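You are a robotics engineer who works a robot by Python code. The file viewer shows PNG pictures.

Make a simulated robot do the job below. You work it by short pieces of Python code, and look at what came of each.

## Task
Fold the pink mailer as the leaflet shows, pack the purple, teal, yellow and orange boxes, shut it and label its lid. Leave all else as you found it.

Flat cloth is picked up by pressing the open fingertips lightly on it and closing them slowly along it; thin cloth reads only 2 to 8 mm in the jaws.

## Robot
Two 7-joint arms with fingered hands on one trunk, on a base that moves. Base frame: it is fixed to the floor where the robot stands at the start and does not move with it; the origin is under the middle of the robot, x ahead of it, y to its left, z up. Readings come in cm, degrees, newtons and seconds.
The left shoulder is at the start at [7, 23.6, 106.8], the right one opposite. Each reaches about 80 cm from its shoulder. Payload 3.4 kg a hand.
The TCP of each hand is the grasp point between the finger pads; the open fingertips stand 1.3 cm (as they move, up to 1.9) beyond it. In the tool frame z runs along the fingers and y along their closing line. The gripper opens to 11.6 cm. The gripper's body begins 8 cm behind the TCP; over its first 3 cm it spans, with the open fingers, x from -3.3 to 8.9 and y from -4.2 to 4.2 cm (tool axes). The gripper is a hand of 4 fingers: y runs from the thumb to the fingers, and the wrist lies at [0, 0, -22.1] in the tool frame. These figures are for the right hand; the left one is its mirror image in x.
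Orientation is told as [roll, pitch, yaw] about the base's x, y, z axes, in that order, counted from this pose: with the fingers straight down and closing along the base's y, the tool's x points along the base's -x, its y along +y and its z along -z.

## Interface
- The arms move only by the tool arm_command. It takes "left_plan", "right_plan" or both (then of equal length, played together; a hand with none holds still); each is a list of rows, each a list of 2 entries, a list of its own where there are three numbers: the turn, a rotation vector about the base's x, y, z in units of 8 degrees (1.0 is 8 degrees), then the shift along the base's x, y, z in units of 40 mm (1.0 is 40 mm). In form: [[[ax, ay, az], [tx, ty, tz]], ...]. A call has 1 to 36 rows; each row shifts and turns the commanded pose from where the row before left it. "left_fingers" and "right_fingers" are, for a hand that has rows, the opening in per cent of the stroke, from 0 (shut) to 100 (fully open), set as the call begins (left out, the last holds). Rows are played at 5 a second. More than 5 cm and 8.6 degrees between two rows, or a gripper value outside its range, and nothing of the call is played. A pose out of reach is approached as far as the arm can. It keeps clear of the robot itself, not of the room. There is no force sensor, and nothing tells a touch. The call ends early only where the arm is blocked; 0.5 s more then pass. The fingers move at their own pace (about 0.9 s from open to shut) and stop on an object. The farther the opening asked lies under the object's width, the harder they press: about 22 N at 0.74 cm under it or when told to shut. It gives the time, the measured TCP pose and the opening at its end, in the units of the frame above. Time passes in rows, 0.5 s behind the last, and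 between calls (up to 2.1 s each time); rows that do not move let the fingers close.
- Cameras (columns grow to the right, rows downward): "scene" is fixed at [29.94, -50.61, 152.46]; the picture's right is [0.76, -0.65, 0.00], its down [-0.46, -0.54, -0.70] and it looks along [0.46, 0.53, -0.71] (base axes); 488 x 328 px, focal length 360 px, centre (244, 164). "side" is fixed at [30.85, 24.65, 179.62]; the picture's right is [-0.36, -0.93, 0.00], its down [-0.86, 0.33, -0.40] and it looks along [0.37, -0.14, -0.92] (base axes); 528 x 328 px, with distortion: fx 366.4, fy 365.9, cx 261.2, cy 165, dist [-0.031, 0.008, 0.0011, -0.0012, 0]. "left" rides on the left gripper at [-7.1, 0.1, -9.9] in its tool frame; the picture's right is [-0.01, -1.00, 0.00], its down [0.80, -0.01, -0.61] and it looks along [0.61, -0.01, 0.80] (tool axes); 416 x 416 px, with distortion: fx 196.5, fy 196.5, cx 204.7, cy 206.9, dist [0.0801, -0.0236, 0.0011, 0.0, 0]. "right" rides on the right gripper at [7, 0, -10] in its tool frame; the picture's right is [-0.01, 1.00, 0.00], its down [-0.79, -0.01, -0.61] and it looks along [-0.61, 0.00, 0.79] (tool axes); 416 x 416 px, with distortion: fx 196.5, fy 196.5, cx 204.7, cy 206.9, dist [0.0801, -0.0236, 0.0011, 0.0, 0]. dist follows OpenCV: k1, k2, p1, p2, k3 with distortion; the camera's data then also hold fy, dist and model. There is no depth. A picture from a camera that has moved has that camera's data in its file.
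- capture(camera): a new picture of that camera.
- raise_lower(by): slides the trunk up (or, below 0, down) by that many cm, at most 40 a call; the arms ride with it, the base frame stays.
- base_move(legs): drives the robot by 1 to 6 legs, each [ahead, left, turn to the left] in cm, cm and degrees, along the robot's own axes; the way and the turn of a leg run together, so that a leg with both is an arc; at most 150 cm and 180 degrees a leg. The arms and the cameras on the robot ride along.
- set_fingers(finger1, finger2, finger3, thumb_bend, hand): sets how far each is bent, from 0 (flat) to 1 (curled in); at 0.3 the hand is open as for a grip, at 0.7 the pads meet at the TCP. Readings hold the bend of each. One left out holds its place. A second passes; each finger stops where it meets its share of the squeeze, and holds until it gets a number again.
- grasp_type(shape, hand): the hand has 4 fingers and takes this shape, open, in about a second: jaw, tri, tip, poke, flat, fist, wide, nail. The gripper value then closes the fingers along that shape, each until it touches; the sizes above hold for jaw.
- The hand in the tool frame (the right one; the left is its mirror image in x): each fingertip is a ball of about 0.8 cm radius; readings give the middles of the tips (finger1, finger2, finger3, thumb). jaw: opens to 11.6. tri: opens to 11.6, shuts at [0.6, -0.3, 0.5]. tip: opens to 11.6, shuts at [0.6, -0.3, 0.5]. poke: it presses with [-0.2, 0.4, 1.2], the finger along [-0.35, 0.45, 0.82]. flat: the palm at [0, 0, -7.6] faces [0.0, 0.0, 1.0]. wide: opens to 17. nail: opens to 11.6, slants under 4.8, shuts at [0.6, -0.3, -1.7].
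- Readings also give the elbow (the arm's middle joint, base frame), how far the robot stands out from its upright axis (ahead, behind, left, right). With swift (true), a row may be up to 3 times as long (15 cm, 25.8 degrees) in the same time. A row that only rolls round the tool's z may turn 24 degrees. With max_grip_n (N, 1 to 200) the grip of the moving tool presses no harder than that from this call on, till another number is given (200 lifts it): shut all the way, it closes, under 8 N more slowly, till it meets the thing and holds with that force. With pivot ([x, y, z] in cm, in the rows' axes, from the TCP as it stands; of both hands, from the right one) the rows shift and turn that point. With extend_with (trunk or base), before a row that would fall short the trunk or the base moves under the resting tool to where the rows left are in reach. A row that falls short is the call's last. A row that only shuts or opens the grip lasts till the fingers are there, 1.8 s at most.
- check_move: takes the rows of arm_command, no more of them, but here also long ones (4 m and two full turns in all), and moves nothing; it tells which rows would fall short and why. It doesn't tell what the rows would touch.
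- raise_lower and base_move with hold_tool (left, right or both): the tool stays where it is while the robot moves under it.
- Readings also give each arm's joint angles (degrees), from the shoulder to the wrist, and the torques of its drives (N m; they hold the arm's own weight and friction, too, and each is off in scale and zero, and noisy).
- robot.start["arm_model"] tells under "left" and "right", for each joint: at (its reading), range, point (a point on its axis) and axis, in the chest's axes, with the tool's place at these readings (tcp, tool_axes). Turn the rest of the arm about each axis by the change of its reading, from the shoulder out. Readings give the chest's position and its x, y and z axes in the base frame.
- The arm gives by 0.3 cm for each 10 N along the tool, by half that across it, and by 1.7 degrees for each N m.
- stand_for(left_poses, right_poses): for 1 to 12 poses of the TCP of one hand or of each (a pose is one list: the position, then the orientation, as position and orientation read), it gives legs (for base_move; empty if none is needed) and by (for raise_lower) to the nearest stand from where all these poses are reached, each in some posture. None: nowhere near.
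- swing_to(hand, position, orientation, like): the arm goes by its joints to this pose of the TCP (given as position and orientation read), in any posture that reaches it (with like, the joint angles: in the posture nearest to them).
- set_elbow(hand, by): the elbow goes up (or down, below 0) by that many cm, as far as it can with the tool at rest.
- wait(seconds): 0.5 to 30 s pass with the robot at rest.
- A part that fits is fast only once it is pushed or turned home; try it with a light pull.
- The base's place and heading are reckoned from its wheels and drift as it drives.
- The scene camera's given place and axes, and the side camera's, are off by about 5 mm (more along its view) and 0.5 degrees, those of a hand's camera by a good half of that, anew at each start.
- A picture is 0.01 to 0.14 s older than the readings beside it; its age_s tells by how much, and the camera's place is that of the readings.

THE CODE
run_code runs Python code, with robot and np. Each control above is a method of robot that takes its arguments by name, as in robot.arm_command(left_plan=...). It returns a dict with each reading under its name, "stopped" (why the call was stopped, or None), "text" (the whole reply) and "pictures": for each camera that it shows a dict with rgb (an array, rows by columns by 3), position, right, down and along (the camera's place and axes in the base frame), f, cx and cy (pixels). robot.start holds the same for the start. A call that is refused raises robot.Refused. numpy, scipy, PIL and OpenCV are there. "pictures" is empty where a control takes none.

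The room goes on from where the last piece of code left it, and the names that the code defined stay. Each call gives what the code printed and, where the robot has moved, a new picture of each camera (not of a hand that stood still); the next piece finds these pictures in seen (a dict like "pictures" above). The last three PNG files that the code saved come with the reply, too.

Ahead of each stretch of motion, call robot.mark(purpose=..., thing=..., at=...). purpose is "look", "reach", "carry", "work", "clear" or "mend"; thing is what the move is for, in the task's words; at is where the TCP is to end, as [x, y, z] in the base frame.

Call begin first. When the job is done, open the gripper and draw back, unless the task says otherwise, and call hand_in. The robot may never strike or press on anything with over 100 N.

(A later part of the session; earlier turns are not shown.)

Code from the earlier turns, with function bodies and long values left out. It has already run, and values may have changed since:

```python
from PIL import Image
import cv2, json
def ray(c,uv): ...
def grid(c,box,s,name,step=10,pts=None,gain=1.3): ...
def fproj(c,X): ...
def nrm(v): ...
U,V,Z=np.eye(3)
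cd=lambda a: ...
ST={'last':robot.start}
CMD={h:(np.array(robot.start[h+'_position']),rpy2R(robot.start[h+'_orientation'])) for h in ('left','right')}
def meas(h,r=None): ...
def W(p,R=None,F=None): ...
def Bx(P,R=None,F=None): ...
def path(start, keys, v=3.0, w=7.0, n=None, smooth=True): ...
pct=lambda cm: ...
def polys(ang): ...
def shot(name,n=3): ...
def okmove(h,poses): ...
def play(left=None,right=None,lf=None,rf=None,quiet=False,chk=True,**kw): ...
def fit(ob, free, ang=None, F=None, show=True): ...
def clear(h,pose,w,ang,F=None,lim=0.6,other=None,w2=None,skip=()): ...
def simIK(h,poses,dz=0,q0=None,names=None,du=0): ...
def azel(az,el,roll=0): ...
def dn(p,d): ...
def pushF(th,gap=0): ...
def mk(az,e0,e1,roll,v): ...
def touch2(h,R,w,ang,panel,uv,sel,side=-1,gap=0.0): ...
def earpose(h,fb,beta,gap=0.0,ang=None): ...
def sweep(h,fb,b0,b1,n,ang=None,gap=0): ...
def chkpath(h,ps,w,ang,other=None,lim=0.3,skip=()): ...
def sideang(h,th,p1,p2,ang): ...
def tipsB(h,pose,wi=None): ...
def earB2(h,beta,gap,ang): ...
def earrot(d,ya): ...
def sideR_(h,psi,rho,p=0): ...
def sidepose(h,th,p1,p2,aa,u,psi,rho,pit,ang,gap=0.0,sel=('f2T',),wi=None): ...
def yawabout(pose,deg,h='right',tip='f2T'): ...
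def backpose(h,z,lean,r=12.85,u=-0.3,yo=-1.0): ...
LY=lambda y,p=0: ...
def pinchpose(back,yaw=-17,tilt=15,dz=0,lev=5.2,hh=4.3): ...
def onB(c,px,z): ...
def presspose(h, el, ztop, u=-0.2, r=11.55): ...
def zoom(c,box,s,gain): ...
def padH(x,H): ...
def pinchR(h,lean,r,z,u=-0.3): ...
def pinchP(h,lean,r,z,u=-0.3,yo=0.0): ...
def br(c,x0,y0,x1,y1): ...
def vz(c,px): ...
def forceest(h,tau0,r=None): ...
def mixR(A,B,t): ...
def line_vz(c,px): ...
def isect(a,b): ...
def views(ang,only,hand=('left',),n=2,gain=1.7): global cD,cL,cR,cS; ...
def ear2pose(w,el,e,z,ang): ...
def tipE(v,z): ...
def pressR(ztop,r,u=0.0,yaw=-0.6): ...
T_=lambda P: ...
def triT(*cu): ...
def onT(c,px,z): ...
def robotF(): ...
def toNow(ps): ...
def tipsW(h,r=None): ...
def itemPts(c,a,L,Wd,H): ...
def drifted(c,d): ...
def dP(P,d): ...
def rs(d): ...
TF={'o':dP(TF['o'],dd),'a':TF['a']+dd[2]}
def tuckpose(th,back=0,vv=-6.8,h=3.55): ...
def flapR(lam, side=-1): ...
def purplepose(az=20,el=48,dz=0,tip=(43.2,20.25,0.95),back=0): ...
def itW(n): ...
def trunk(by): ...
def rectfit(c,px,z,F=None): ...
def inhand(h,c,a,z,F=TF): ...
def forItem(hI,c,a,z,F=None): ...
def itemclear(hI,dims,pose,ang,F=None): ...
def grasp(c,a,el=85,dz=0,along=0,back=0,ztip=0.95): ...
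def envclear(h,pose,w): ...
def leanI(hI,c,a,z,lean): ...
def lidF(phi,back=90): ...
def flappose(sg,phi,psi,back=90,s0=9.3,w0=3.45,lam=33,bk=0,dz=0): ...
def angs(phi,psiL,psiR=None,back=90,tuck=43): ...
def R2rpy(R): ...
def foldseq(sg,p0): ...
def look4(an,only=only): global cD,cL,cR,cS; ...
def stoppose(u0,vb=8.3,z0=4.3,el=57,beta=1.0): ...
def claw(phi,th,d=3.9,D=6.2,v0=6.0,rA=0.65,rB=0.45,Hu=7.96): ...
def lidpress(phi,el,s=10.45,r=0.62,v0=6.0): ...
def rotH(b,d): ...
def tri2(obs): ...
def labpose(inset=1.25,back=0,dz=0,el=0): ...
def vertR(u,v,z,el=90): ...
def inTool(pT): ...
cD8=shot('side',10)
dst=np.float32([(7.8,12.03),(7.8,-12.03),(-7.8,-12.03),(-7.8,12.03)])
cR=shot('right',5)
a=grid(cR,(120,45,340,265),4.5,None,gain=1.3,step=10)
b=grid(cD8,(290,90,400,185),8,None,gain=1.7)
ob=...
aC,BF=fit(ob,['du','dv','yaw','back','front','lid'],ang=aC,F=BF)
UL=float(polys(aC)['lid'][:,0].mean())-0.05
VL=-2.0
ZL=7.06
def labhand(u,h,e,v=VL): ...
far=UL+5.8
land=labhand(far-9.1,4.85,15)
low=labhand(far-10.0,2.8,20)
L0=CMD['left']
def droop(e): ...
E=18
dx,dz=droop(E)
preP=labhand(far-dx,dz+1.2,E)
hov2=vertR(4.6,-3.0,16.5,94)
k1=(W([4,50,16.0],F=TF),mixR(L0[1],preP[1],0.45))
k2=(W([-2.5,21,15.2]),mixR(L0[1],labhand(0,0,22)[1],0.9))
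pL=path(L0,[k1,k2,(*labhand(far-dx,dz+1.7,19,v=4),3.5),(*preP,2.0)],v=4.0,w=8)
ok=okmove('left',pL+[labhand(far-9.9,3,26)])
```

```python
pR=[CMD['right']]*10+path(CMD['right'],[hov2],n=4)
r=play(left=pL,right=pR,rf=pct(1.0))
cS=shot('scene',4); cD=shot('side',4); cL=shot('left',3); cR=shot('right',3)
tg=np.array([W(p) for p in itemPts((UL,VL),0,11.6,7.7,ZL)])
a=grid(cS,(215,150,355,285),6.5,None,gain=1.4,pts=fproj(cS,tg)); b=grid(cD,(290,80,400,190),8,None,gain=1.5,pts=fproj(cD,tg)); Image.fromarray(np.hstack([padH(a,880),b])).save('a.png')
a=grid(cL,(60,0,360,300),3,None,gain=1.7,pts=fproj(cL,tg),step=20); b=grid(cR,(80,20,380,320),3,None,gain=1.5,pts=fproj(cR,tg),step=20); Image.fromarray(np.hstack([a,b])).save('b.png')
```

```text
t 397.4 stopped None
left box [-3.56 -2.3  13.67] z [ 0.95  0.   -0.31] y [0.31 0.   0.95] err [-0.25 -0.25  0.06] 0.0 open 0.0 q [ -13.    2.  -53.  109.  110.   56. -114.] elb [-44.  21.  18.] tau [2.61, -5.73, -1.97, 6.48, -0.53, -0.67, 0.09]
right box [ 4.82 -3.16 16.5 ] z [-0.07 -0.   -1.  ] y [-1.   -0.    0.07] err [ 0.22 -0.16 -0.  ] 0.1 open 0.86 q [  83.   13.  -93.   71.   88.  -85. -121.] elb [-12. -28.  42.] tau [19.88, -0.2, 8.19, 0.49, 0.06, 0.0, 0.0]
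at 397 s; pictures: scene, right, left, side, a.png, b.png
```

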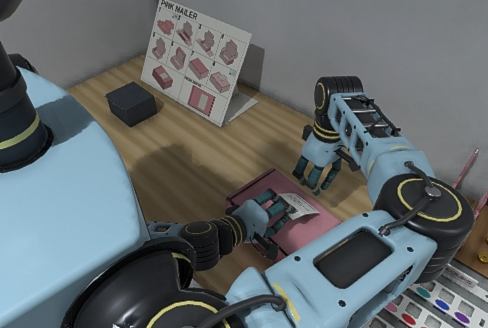

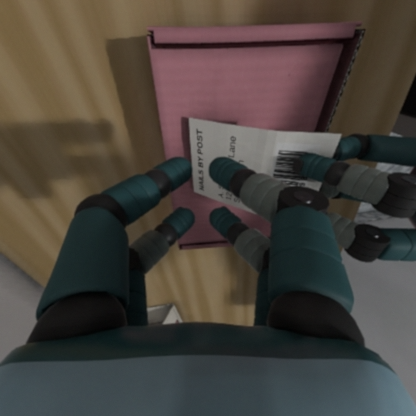

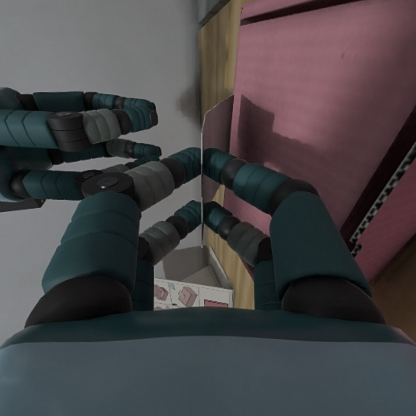

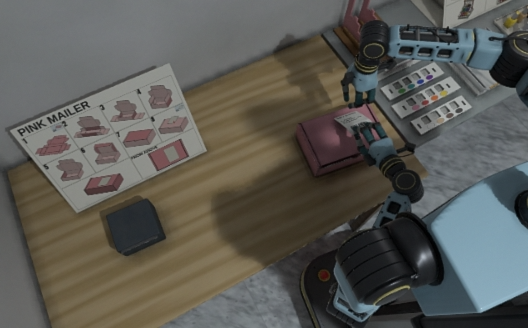

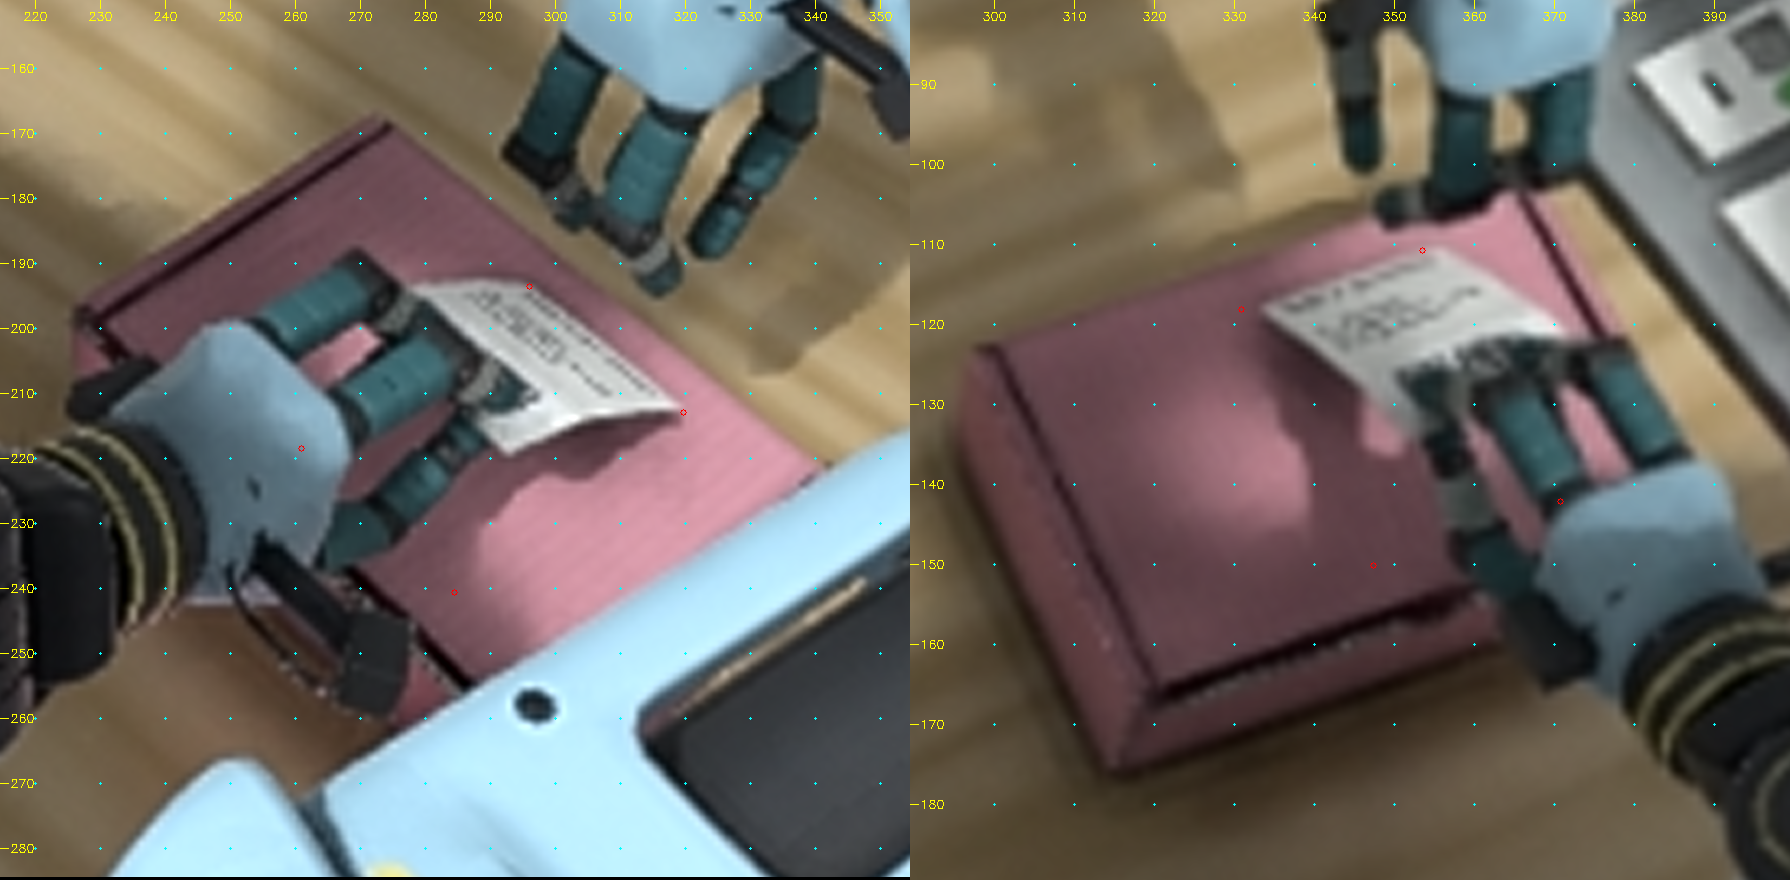

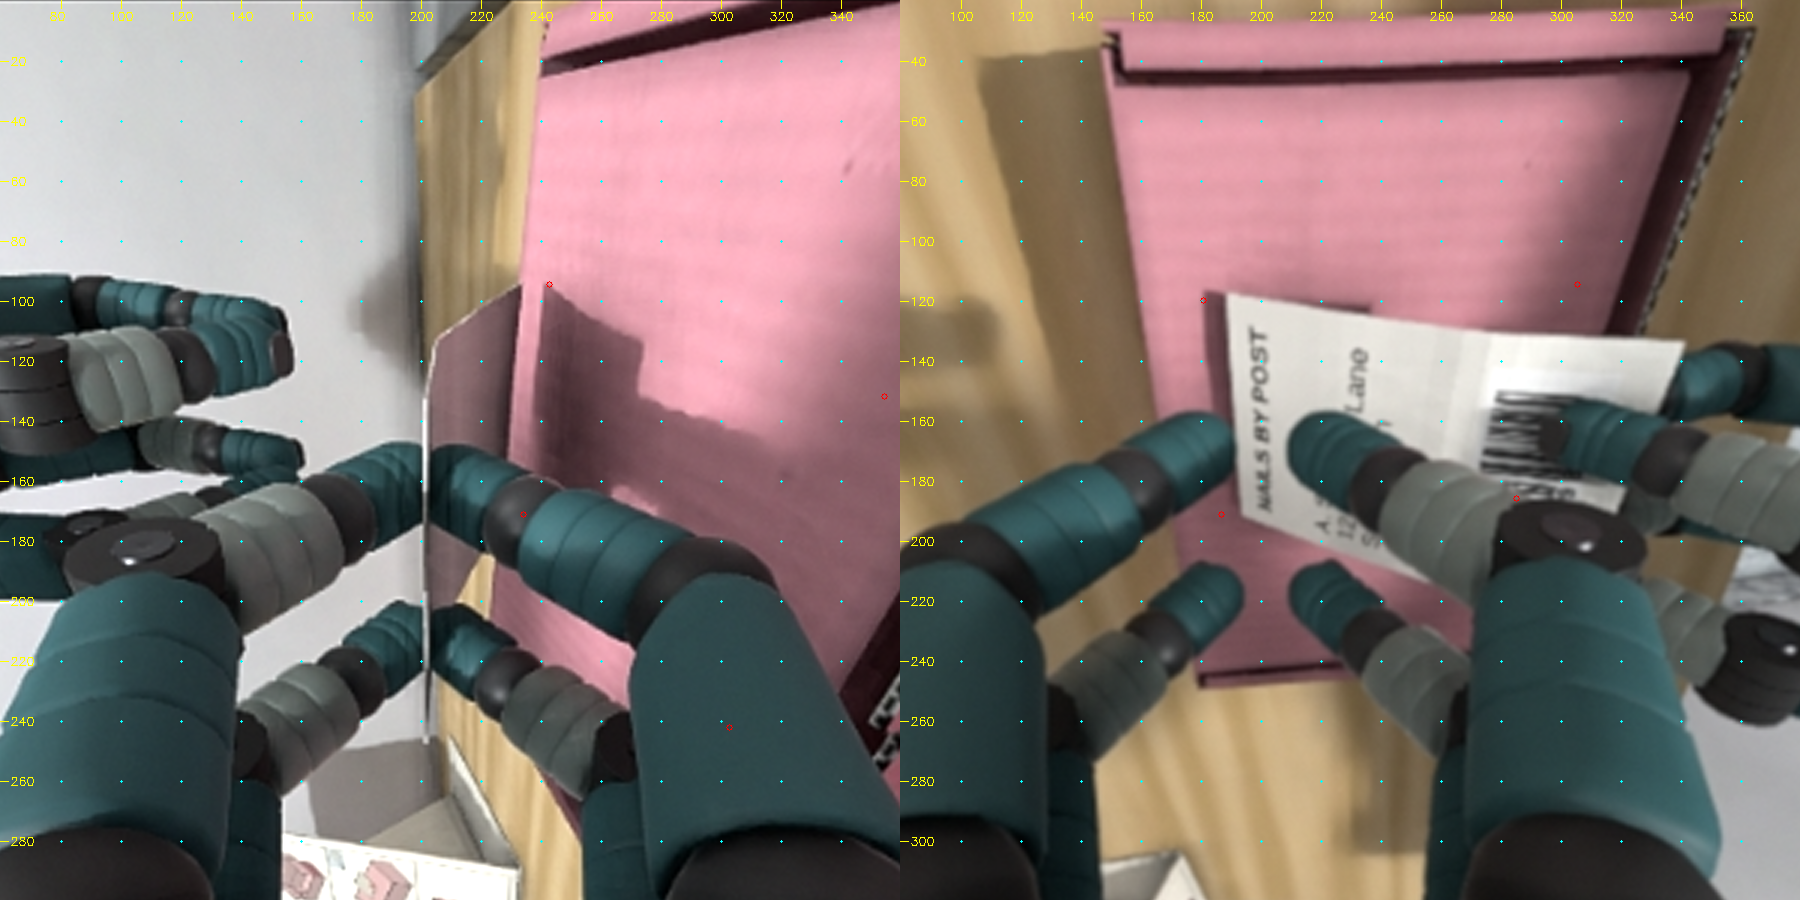

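```python
def triB(obs):
    A=np.zeros((3,3)); b=np.zeros(3)
    for c,px in obs:
        d=nrm(ray(c,np.array(px,float).reshape(-1,2))[0]); M=np.eye(3)-np.outer(d,d); w=1/np.linalg.norm(c['position']-W([0,0,7]))**2; A+=w*M; b+=w*M@c['position']
    P=np.linalg.solve(A,b); return Bx(P).round(2),[(fproj(c,P)[0]-px).round(1).tolist() for c,px in obs]
print(triB([(cR,(188.2,117.5)),(cL,(233,94.5)),(cS,(319.3,212.3)),(cD,(355.7,110.3))]))
print(triB([(cR,(188.2,117.5)),(cS,(319.3,212.3)),(cD,(355.7,110.3))]))
print(triB([(cR,(193,191.5)),(cS,(295.5,193.2)),(cD,(333.3,118))]))
print(triB([(cR,(340.5,133.3)),(cS,(292.8,219.3))]))
print('lid corners seen by R',onB(cR,[(151.3,48),(342.5,43.3),(181,244.5)],7.0).round(2))
print('target far',far,VL-3.85,VL+3.85)
```

```text
(array([ 5.21, -6.13,  8.35]), [[0.2, 2.6], [0.5, -1.7], [0.1, -0.3], [0.7, -0.2]])
(array([ 5.23, -6.24,  8.08]), [[-0.1, 0.2], [0.3, 0.7], [0.8, 0.2]])
(array([5.2 , 1.41, 7.92]), [[-0.1, 0.1], [-0.0, 0.6], [0.5, 0.2]])
(array([-4.35, -6.32, 14.1 ]), [[-0.0, 0.2], [0.6, 0.7]])
lid corners seen by R [[  7.63 -10.76   7.  ]
 [ -6.97 -10.73   7.  ]
 [  7.35  10.93   7.  ]]
target far 5.933659200328991 -5.85 1.85
at 397 s; pictures: none, as the robot has not moved
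```

```python
ou,ov=0.25,0.38   # measured hand offsets, made good
def lh(u,h,e): return labhand(u+ou,h,e,v=VL+ov)
h0=dz+1.2
kL=[lh(-2.37,h0-0.35,18),lh(-2.4,h0-1.0,18.5),lh(-2.85,4.9,21),lh(-3.25,3.9,24),lh(-3.5,3.05,27)]
prs=vertR(4.05-0.15,VL+0.1,7.95,90)
kR=path(CMD['right'],[vertR(4.0,VL+0.1,11.8,90)],n=5)+[vertR(3.95,VL+0.1,10.2,90),vertR(3.9,VL+0.1,8.9,90),prs]
for i,p in enumerate(kL): print(clear('left',p,0.0,aC,lim=1.0,other=(kR[i],0.9)))
print(clear('left',kL[-1],1.5,aC,lim=1.0,other=(prs,0.9)))
robot.mark(purpose='work',thing='label',at=[float(x) for x in prs[0].round(1)])
r=play(left=kL,right=kR)
print(Bx(tipsW('right')).round(2))
def lookLab():
    global cS,cD,cL,cR
    cS=shot('scene',3); cD=shot('side',3); cL=shot('left',2); cR=shot('right',2)
    tg=np.array([W(p) for p in itemPts((UL+0.1,VL),0,11.4,7.65,ZL)])
    a=grid(cS,(215,150,355,285),6.5,None,gain=1.4,pts=fproj(cS,tg)); b=grid(cD,(290,80,400,190),8,None,gain=1.5,pts=fproj(cD,tg)); Image.fromarray(np.hstack([padH(a,880),b])).save('a.png')
    a=grid(cL,(0,0,416,416),2.2,None,gain=1.7,pts=fproj(cL,tg),step=20); b=grid(cR,(0,0,416,416),2.2,None,gain=1.5,pts=fproj(cR,tg),step=20); Image.fromarray(np.hstack([a,b])).save('b.png')
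lookLab()
```

```text
{}
{}
{}
{}
{'front': ('thp', 0.5), 'lid': ('f3d', 0.7), 'tuck': ('thd', 0.7)}
{'front': ('f3d', 0.3), 'lid': ('f3d', 0.4), 'tuck': ('f3d', 0.4), 'hand': ('f1n', 'f1p', 0.4)}
t 399.6 stopped None
left box [-3.85 -1.89 10.05] z [ 0.89  0.   -0.45] y [ 0.45 -0.    0.89] err [-0.17 -0.22 -0.11] 0.4 open 0.0 q [ -13.    1.  -50.  107.  119.   58. -120.] elb [-44.  21.  19.] tau [1.91, -7.46, -2.38, 6.21, -0.55, -0.52, 0.09]
right box [ 3.97 -1.87  8.48] z [ 0. -0. -1.] y [-1. -0.  0.] err [0.07 0.03 0.53] 0.2 open 1.03 q [  76.   10.  -99.   69.   81.  -75. -118.] elb [-13. -26.  39.] tau [10.87, 0.78, 2.84, 0.21, -0.13, 0.2, -0.03]
[[ 2.83 -3.81  8.16]
 [ 2.65 -0.04  8.05]
 [ 5.32  0.05  8.04]
 [ 5.25 -3.79  8.1 ]]
at 400 s; pictures: scene, right, left, side, a.png, b.png
```

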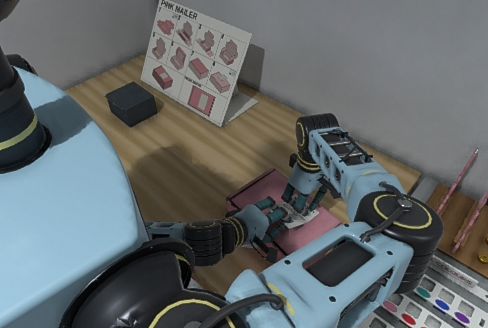

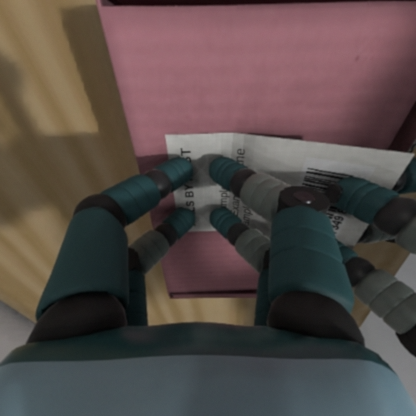

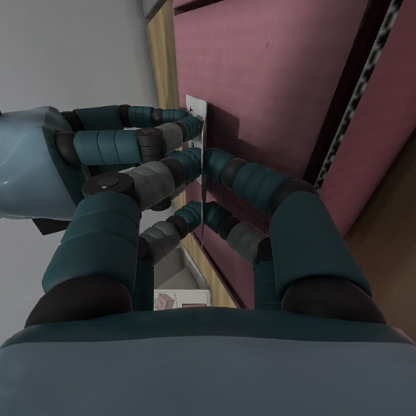

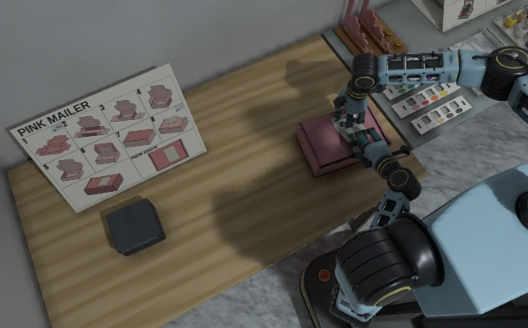

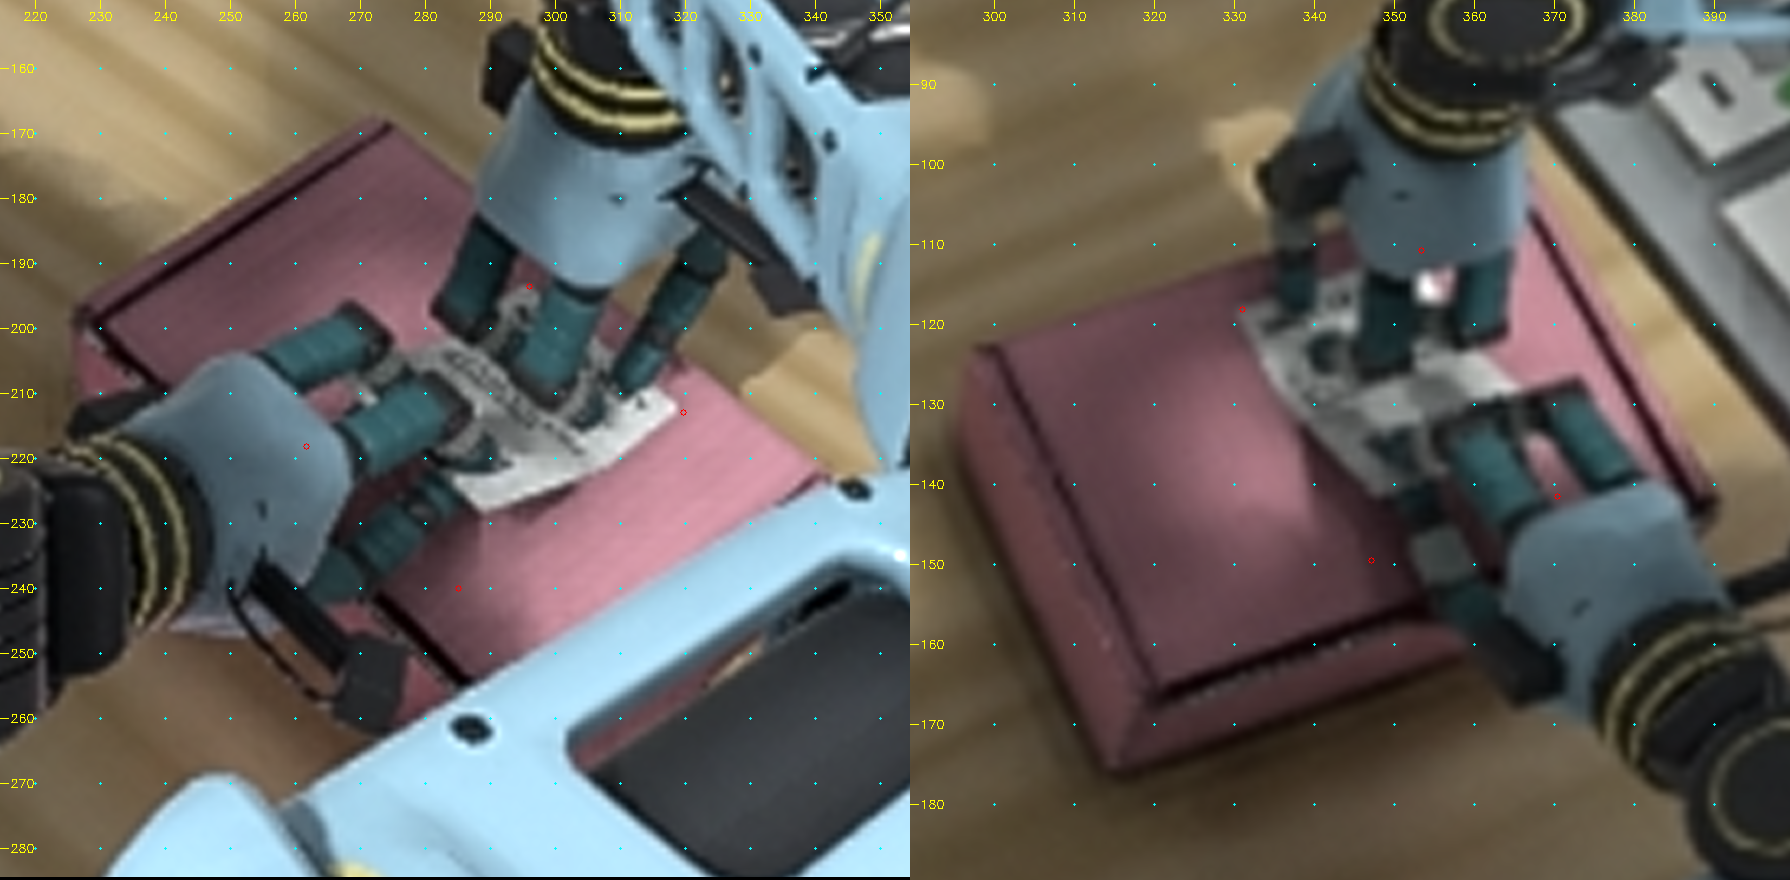

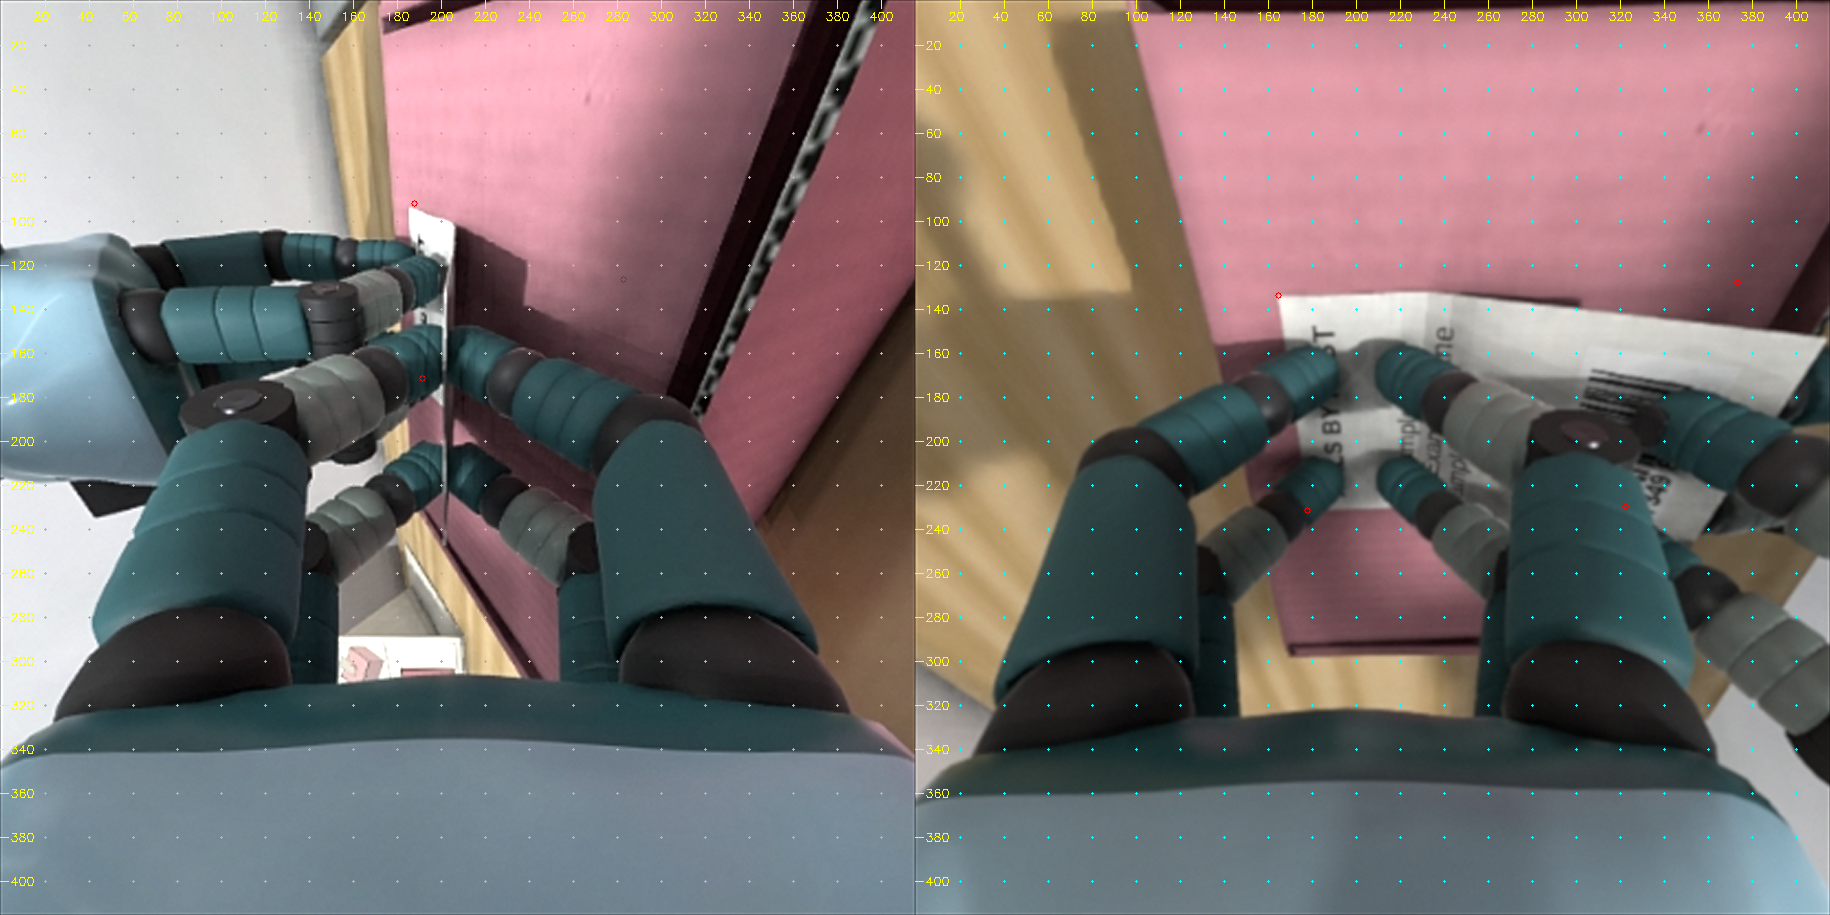

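```python
L0=CMD['left']; zt=L0[1][:,2]
rest=W([-9,13,17.5],azel(-8,32,0))
pL=path(L0,[(L0[0]-0.1*zt+0.15*Z,L0[1],0.15),(L0[0]-4.3*zt+0.3*Z,L0[1],1.6),(*rest,3.0)]); ok=okmove('left',pL); print(len(pL),ok)
chkpath('left',pL,1.6,aC,lim=0.6,other=(CMD['right'],1.0))
prs2=vertR(-1.65,VL+0.1,7.9,90)
print(clear('left',rest,1.6,aC,lim=3,other=(prs2,2.5)))
if ok=='ok':
    robot.mark(purpose='clear',thing='label',at=[float(x) for x in rest[0].round(1)])
    r=play(left=pL,lf=pct(1.6))
    lookLab()
```

```text
10 ('10', 'joint 4 at its end (1 is at the shoulder')
  row 0 [-3.72 -1.67 10.25] {'front': ('f3d', 0.3), 'lid': ('f3d', 0.4), 'tuck': ('f3d', 0.5), 'hand': ('f1n', 'f1p', 0.3)}
  row 1 [-4.03 -1.67 10.51] {'hand': ('f1n', 'f1p', 0.5)}
  row 2 [-5.56 -1.68 11.19] {'hand': ('f1n', 'f1p', 2.0)}
{}
at 400 s; pictures: scene, side
```

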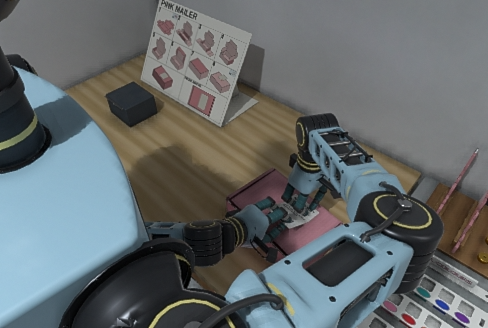

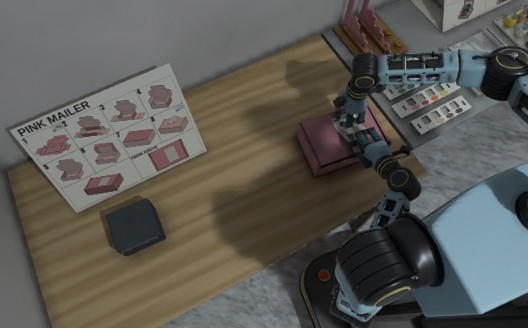

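```python
rest=W([-4.5,13.5,16],azel(0,27,0))
pL=path(L0,[(L0[0]-0.1*zt+0.15*Z,L0[1],0.15),(L0[0]-4.0*zt+0.3*Z,L0[1],1.6),(*rest,3.0)]); ok=okmove('left',pL); print(len(pL),ok)
chkpath('left',pL,1.6,aC,lim=0.6,other=(CMD['right'],1.0))
print(clear('left',rest,1.6,aC,lim=3,other=(prs2,2.5)))
if ok=='ok':
    robot.mark(purpose='clear',thing='label',at=[float(x) for x in rest[0].round(1)])
    r=play(left=pL,lf=pct(1.6))
    lookLab()
```

```text
10 ok
  row 0 [-3.71 -1.67 10.25] {'front': ('thd', 0.3), 'lid': ('f3d', 0.4), 'tuck': ('f3d', 0.4), 'hand': ('f1n', 'f1p', 0.3)}
  row 1 [-4.05 -1.67 10.51] {'hand': ('f1n', 'f1p', 0.6)}
{}
t 402.9 stopped None
left box [-4.1  13.43 16.08] z [ 0.89 -0.   -0.45] y [ 0.45 -0.    0.89] err [ 0.4  -0.07  0.08] 0.3 open 1.51 q [ -22.   25.  -32.  137.  144.   57. -131.] elb [-47.  33.  22.] tau [2.29, 0.24, -0.25, 6.3, -0.54, -0.72, 0.16]
right box [ 4.   -1.89  8.47] z [ 0.01  0.   -1.  ] y [-1.   -0.   -0.01] err [0.1  0.01 0.52] 0.4 open 1.01 q [  76.   10.  -99.   70.   80.  -75. -118.] elb [-13. -26.  39.] tau [10.57, -0.68, 2.25, 0.38, 0.38, -0.22, 0.05]
at 403 s; pictures: scene, left, side, a.png, b.png
```

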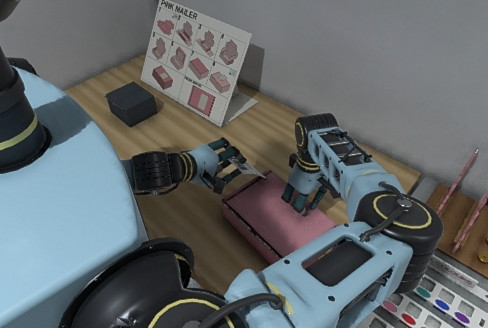

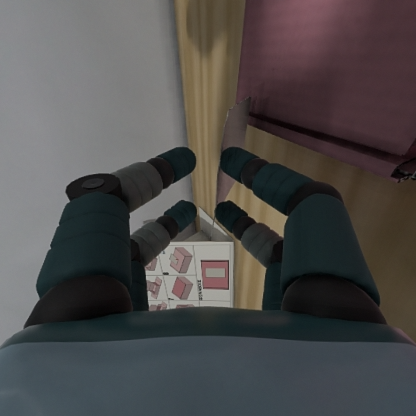

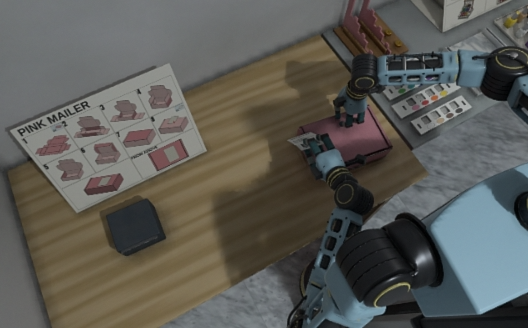

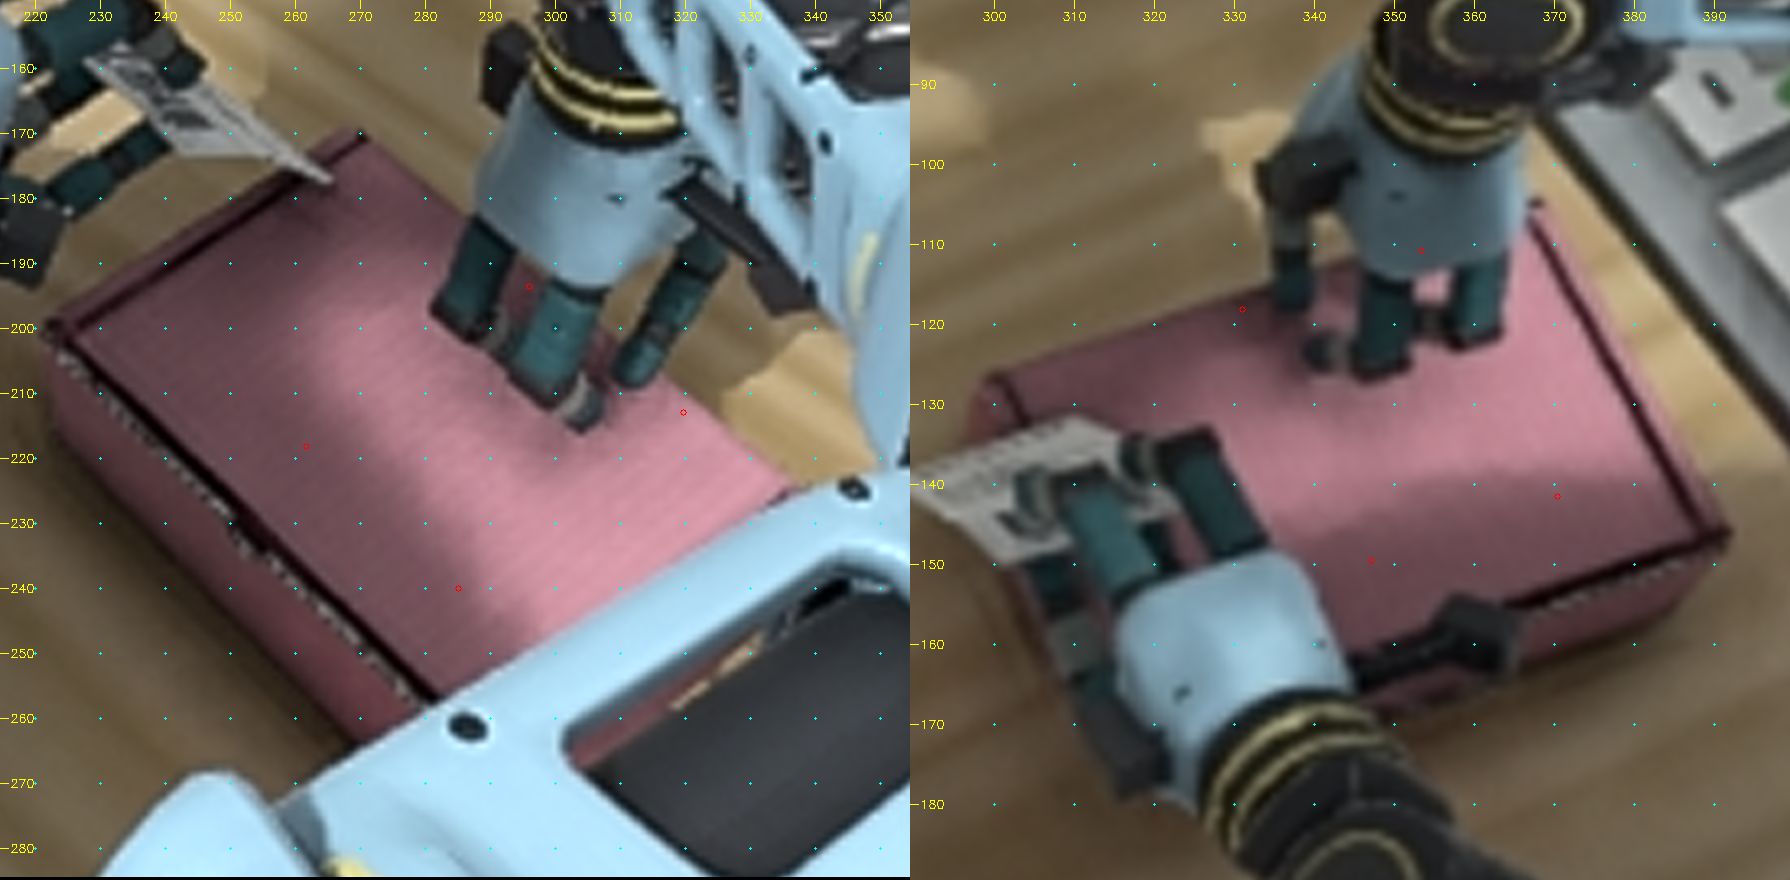

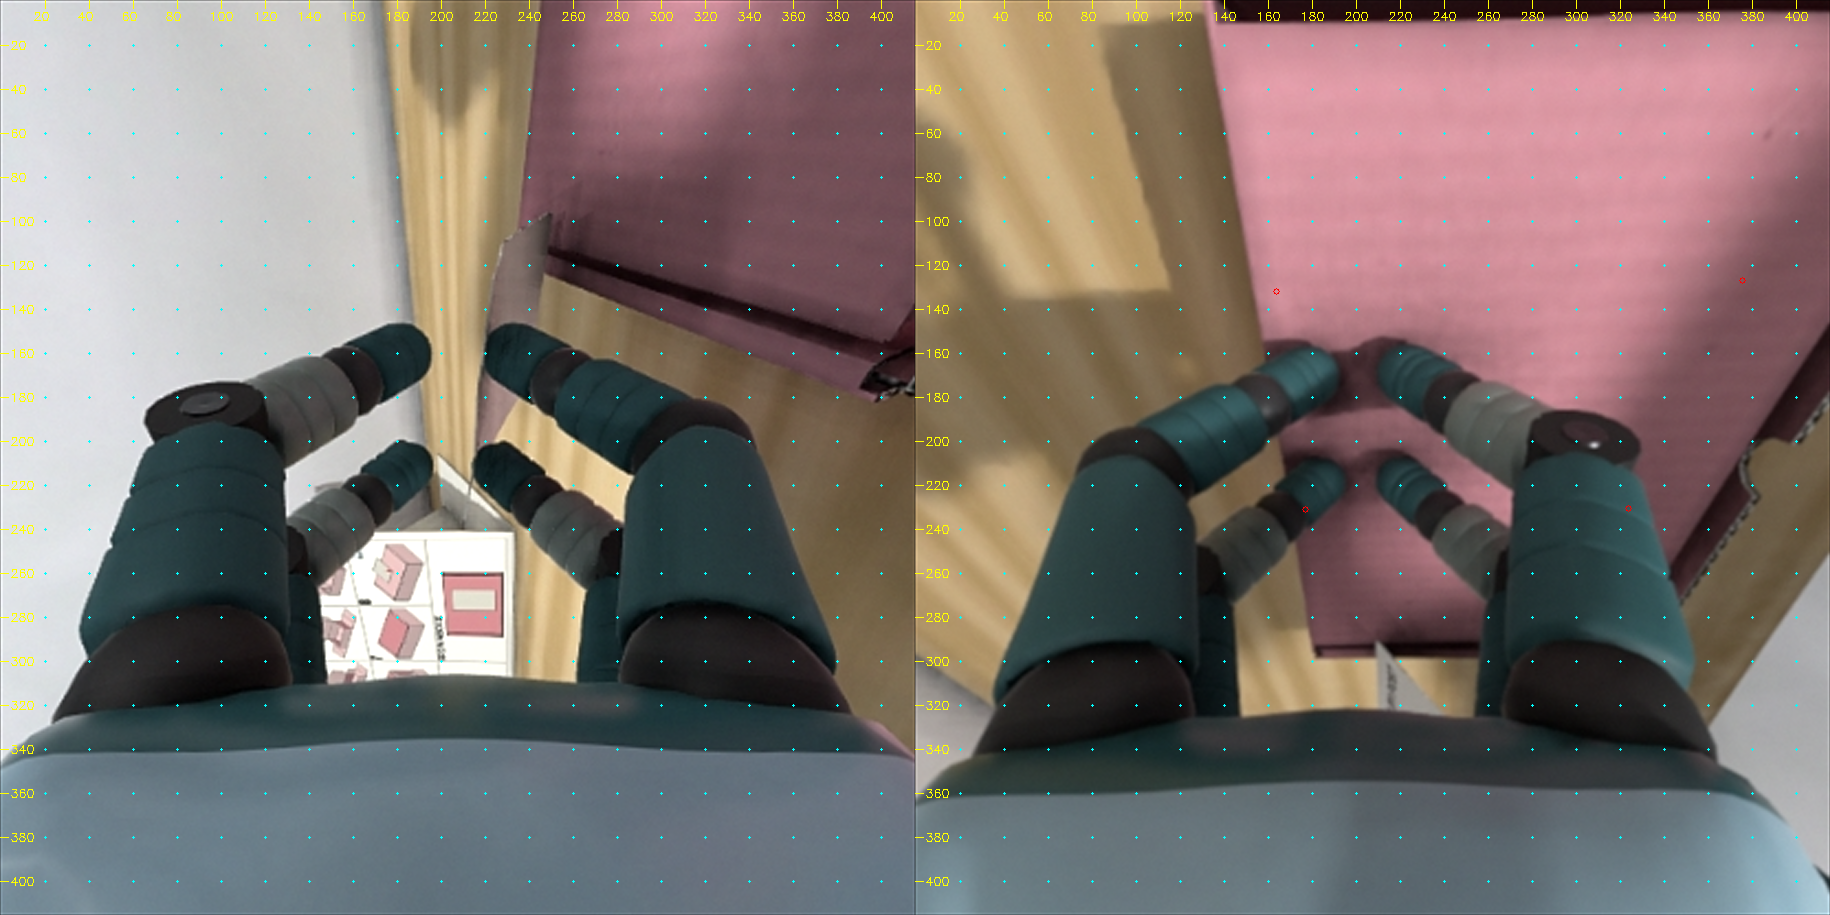

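```python
cL=shot('left',8); cS=shot('scene',8); cD=shot('side',8); cR=shot('right',5)
a=grid(cL,(170,85,270,255),6.2,None,gain=2.6,step=10); b=grid(cS,(205,135,285,200),11,None,gain=1.7); c=grid(cD,(275,115,345,170),12.5,None,gain=1.7)
Image.fromarray(a).save('a.png'); Image.fromarray(np.hstack([b,padH(c,b.shape[0])])).save('b.png')
print(ST['last']['left_fingertips'],ST['last']['left_bend']); print(ST['last']['text'][:200]); print(ST['last']['text'][-600:])
```

```text
[[-1.89, 1.3, 0.39], [1.99, 1.21, 0.36], [1.91, -1.42, 0.39], [-1.9, -1.6, 0.52]] [0.67, 0.67, 0.66, 0.65]
clock: 402.9
left_position: [67.96, -4.47, 92.15]
left_orientation: [63.1, 0.2, -90.8]
left_opening: 1.51
left_shape: jaw
left_bend: [0.67, 0.67, 0.66, 0.65]
left_fingertips: [[-1.89, 1.3, 0.39], [1.9
0.67, 0.67, 0.67]
right_fingertips: [[1.91, 1.29, 0.53], [-1.83, 1.32, 0.42], [-1.97, -1.22, 0.37], [1.9, -1.24, 0.49]]
right_joint angles: [76.4, 10.1, -98.8, 69.5, 80.5, -74.9, -117.9]
right_joint torques: [10.57, -0.68, 2.25, 0.38, 0.38, -0.22, 0.05]
right_elbow: [59.11, -44.03, 115.08]
left joints allow a turn about the tool's z of: [100.0, -90.0]
trunk travel left (down, up): [-72.6, 21.4]
robot x, y, heading: [25.67, -18.73, 0.2]
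stands out: [55.5, 26.3, 41.1, 32.4]
chest position: [25.67, -18.54, 121.8]
chest axes: [[1.0, 0.0001, -0.0008], [-0.0001, 1.0, -0.0005], [0.0008, 0.0005, 1.0]]
at 403 s; pictures: a.png, b.png
```

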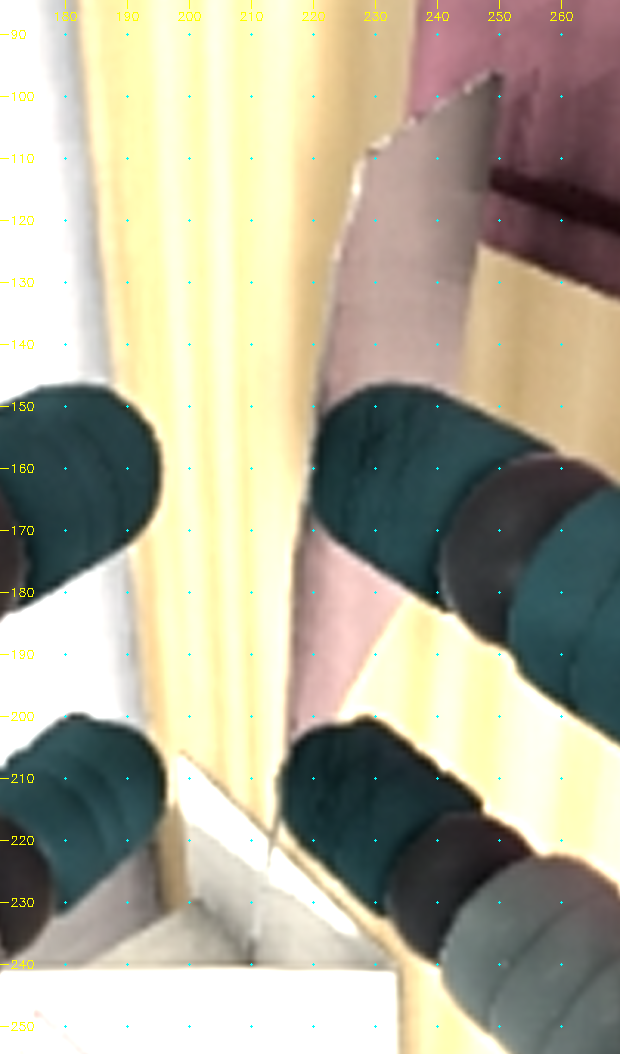

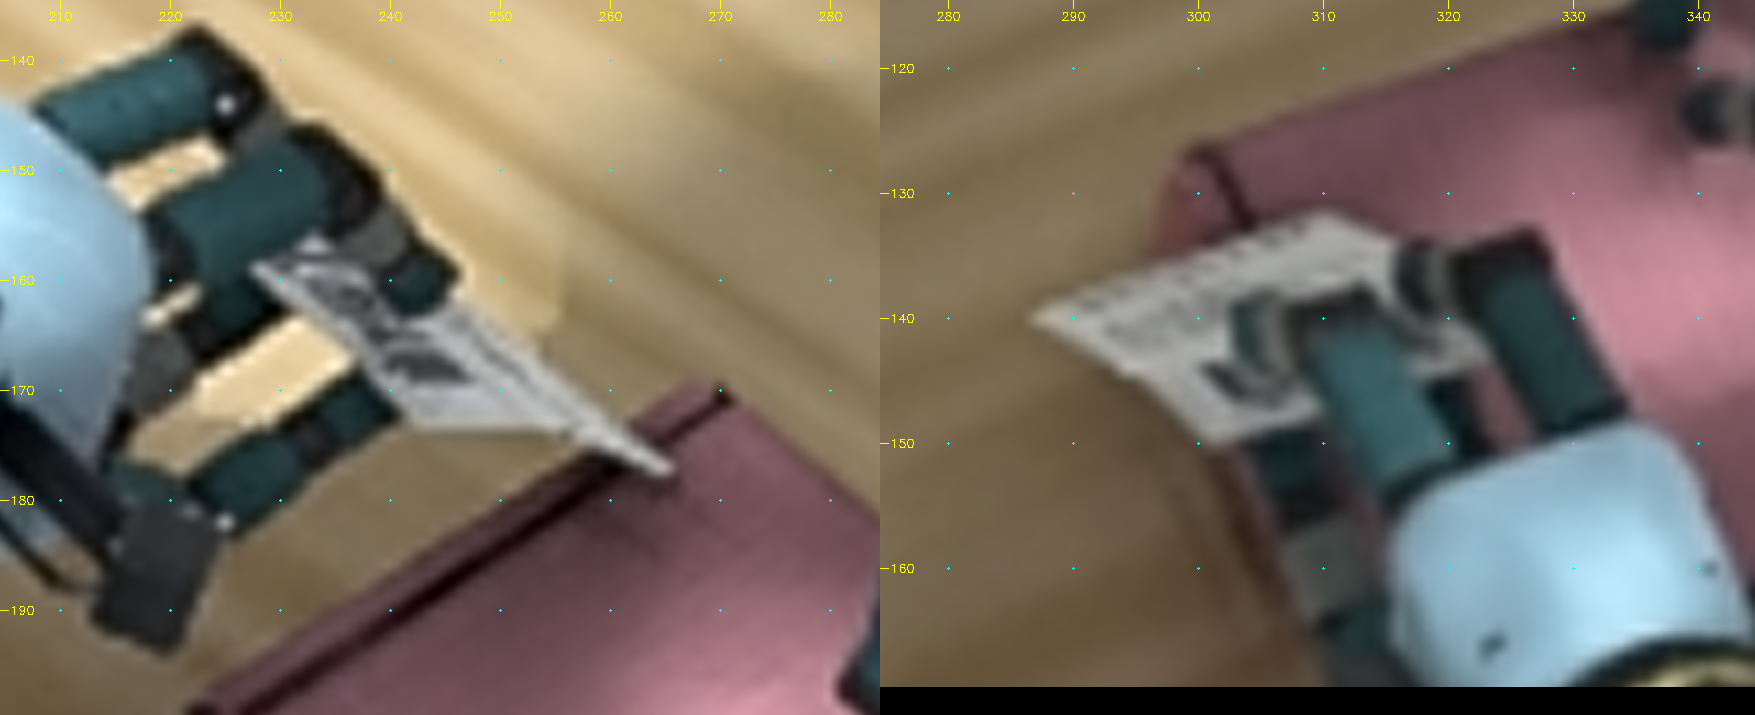

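```python
P,R=meas('left')
def inT(pB): return ((W(pB)-P)@R).round(2)
FRc=triB([(cL,(250,96)),(cS,(265.5,177.3)),(cD,(310,131.5))]); NRc=triB([(cS,(242,173.5)),(cD,(323,143.3))]); NLc=triB([(cS,(227.5,158.7)),(cD,(301,150.2)),(cL,(210,240))])
for n,x in(('FR',FRc),('NR',NRc),('NL',NLc)): print(n,x,inT(x[0]))
print('FL',onB(cD,[(286.5,140)],FRc[0][2]),inT(onB(cD,[(286.5,140)],FRc[0][2])[0]))
d=ray(cL,np.array([(210,240)],float))[0]@R; o=(cL['position']-P)@R; print([(o+d*(x-o[0])/d[0]).round(2) for x in(3.85,)])
a=grid(cS,(212,160,345,275),7,None,gain=1.6); b=grid(cD,(290,95,400,190),8.4,None,gain=1.7); Image.fromarray(np.hstack([a,padH(b,a.shape[0])])).save('a.png')
grid(cR,(100,0,416,320),3,'b.png',gain=1.6,step=20)
```

```text
FR (array([3.31, 9.83, 8.05]), [[-0.0, 0.2], [0.7, 0.1], [0.8, 0.0]]) [-3.6  -3.79 10.24]
NR (array([-4.2 , 10.31, 14.39]), [[0.1, -0.1], [0.0, 0.3]]) [-3.12 -1.54  0.68]
NL (array([-4.86, 16.5 , 16.26]), [[-4.5, -4.2], [2.9, -0.6], [0.4, -0.9]]) [ 3.07 -0.2  -0.77]
FL [[ 3.18 17.68  8.05]] [ 4.25 -3.89 10.12]
[array([ 3.85, -0.21, -0.12])]
at 403 s; pictures: a.png, b.png
```

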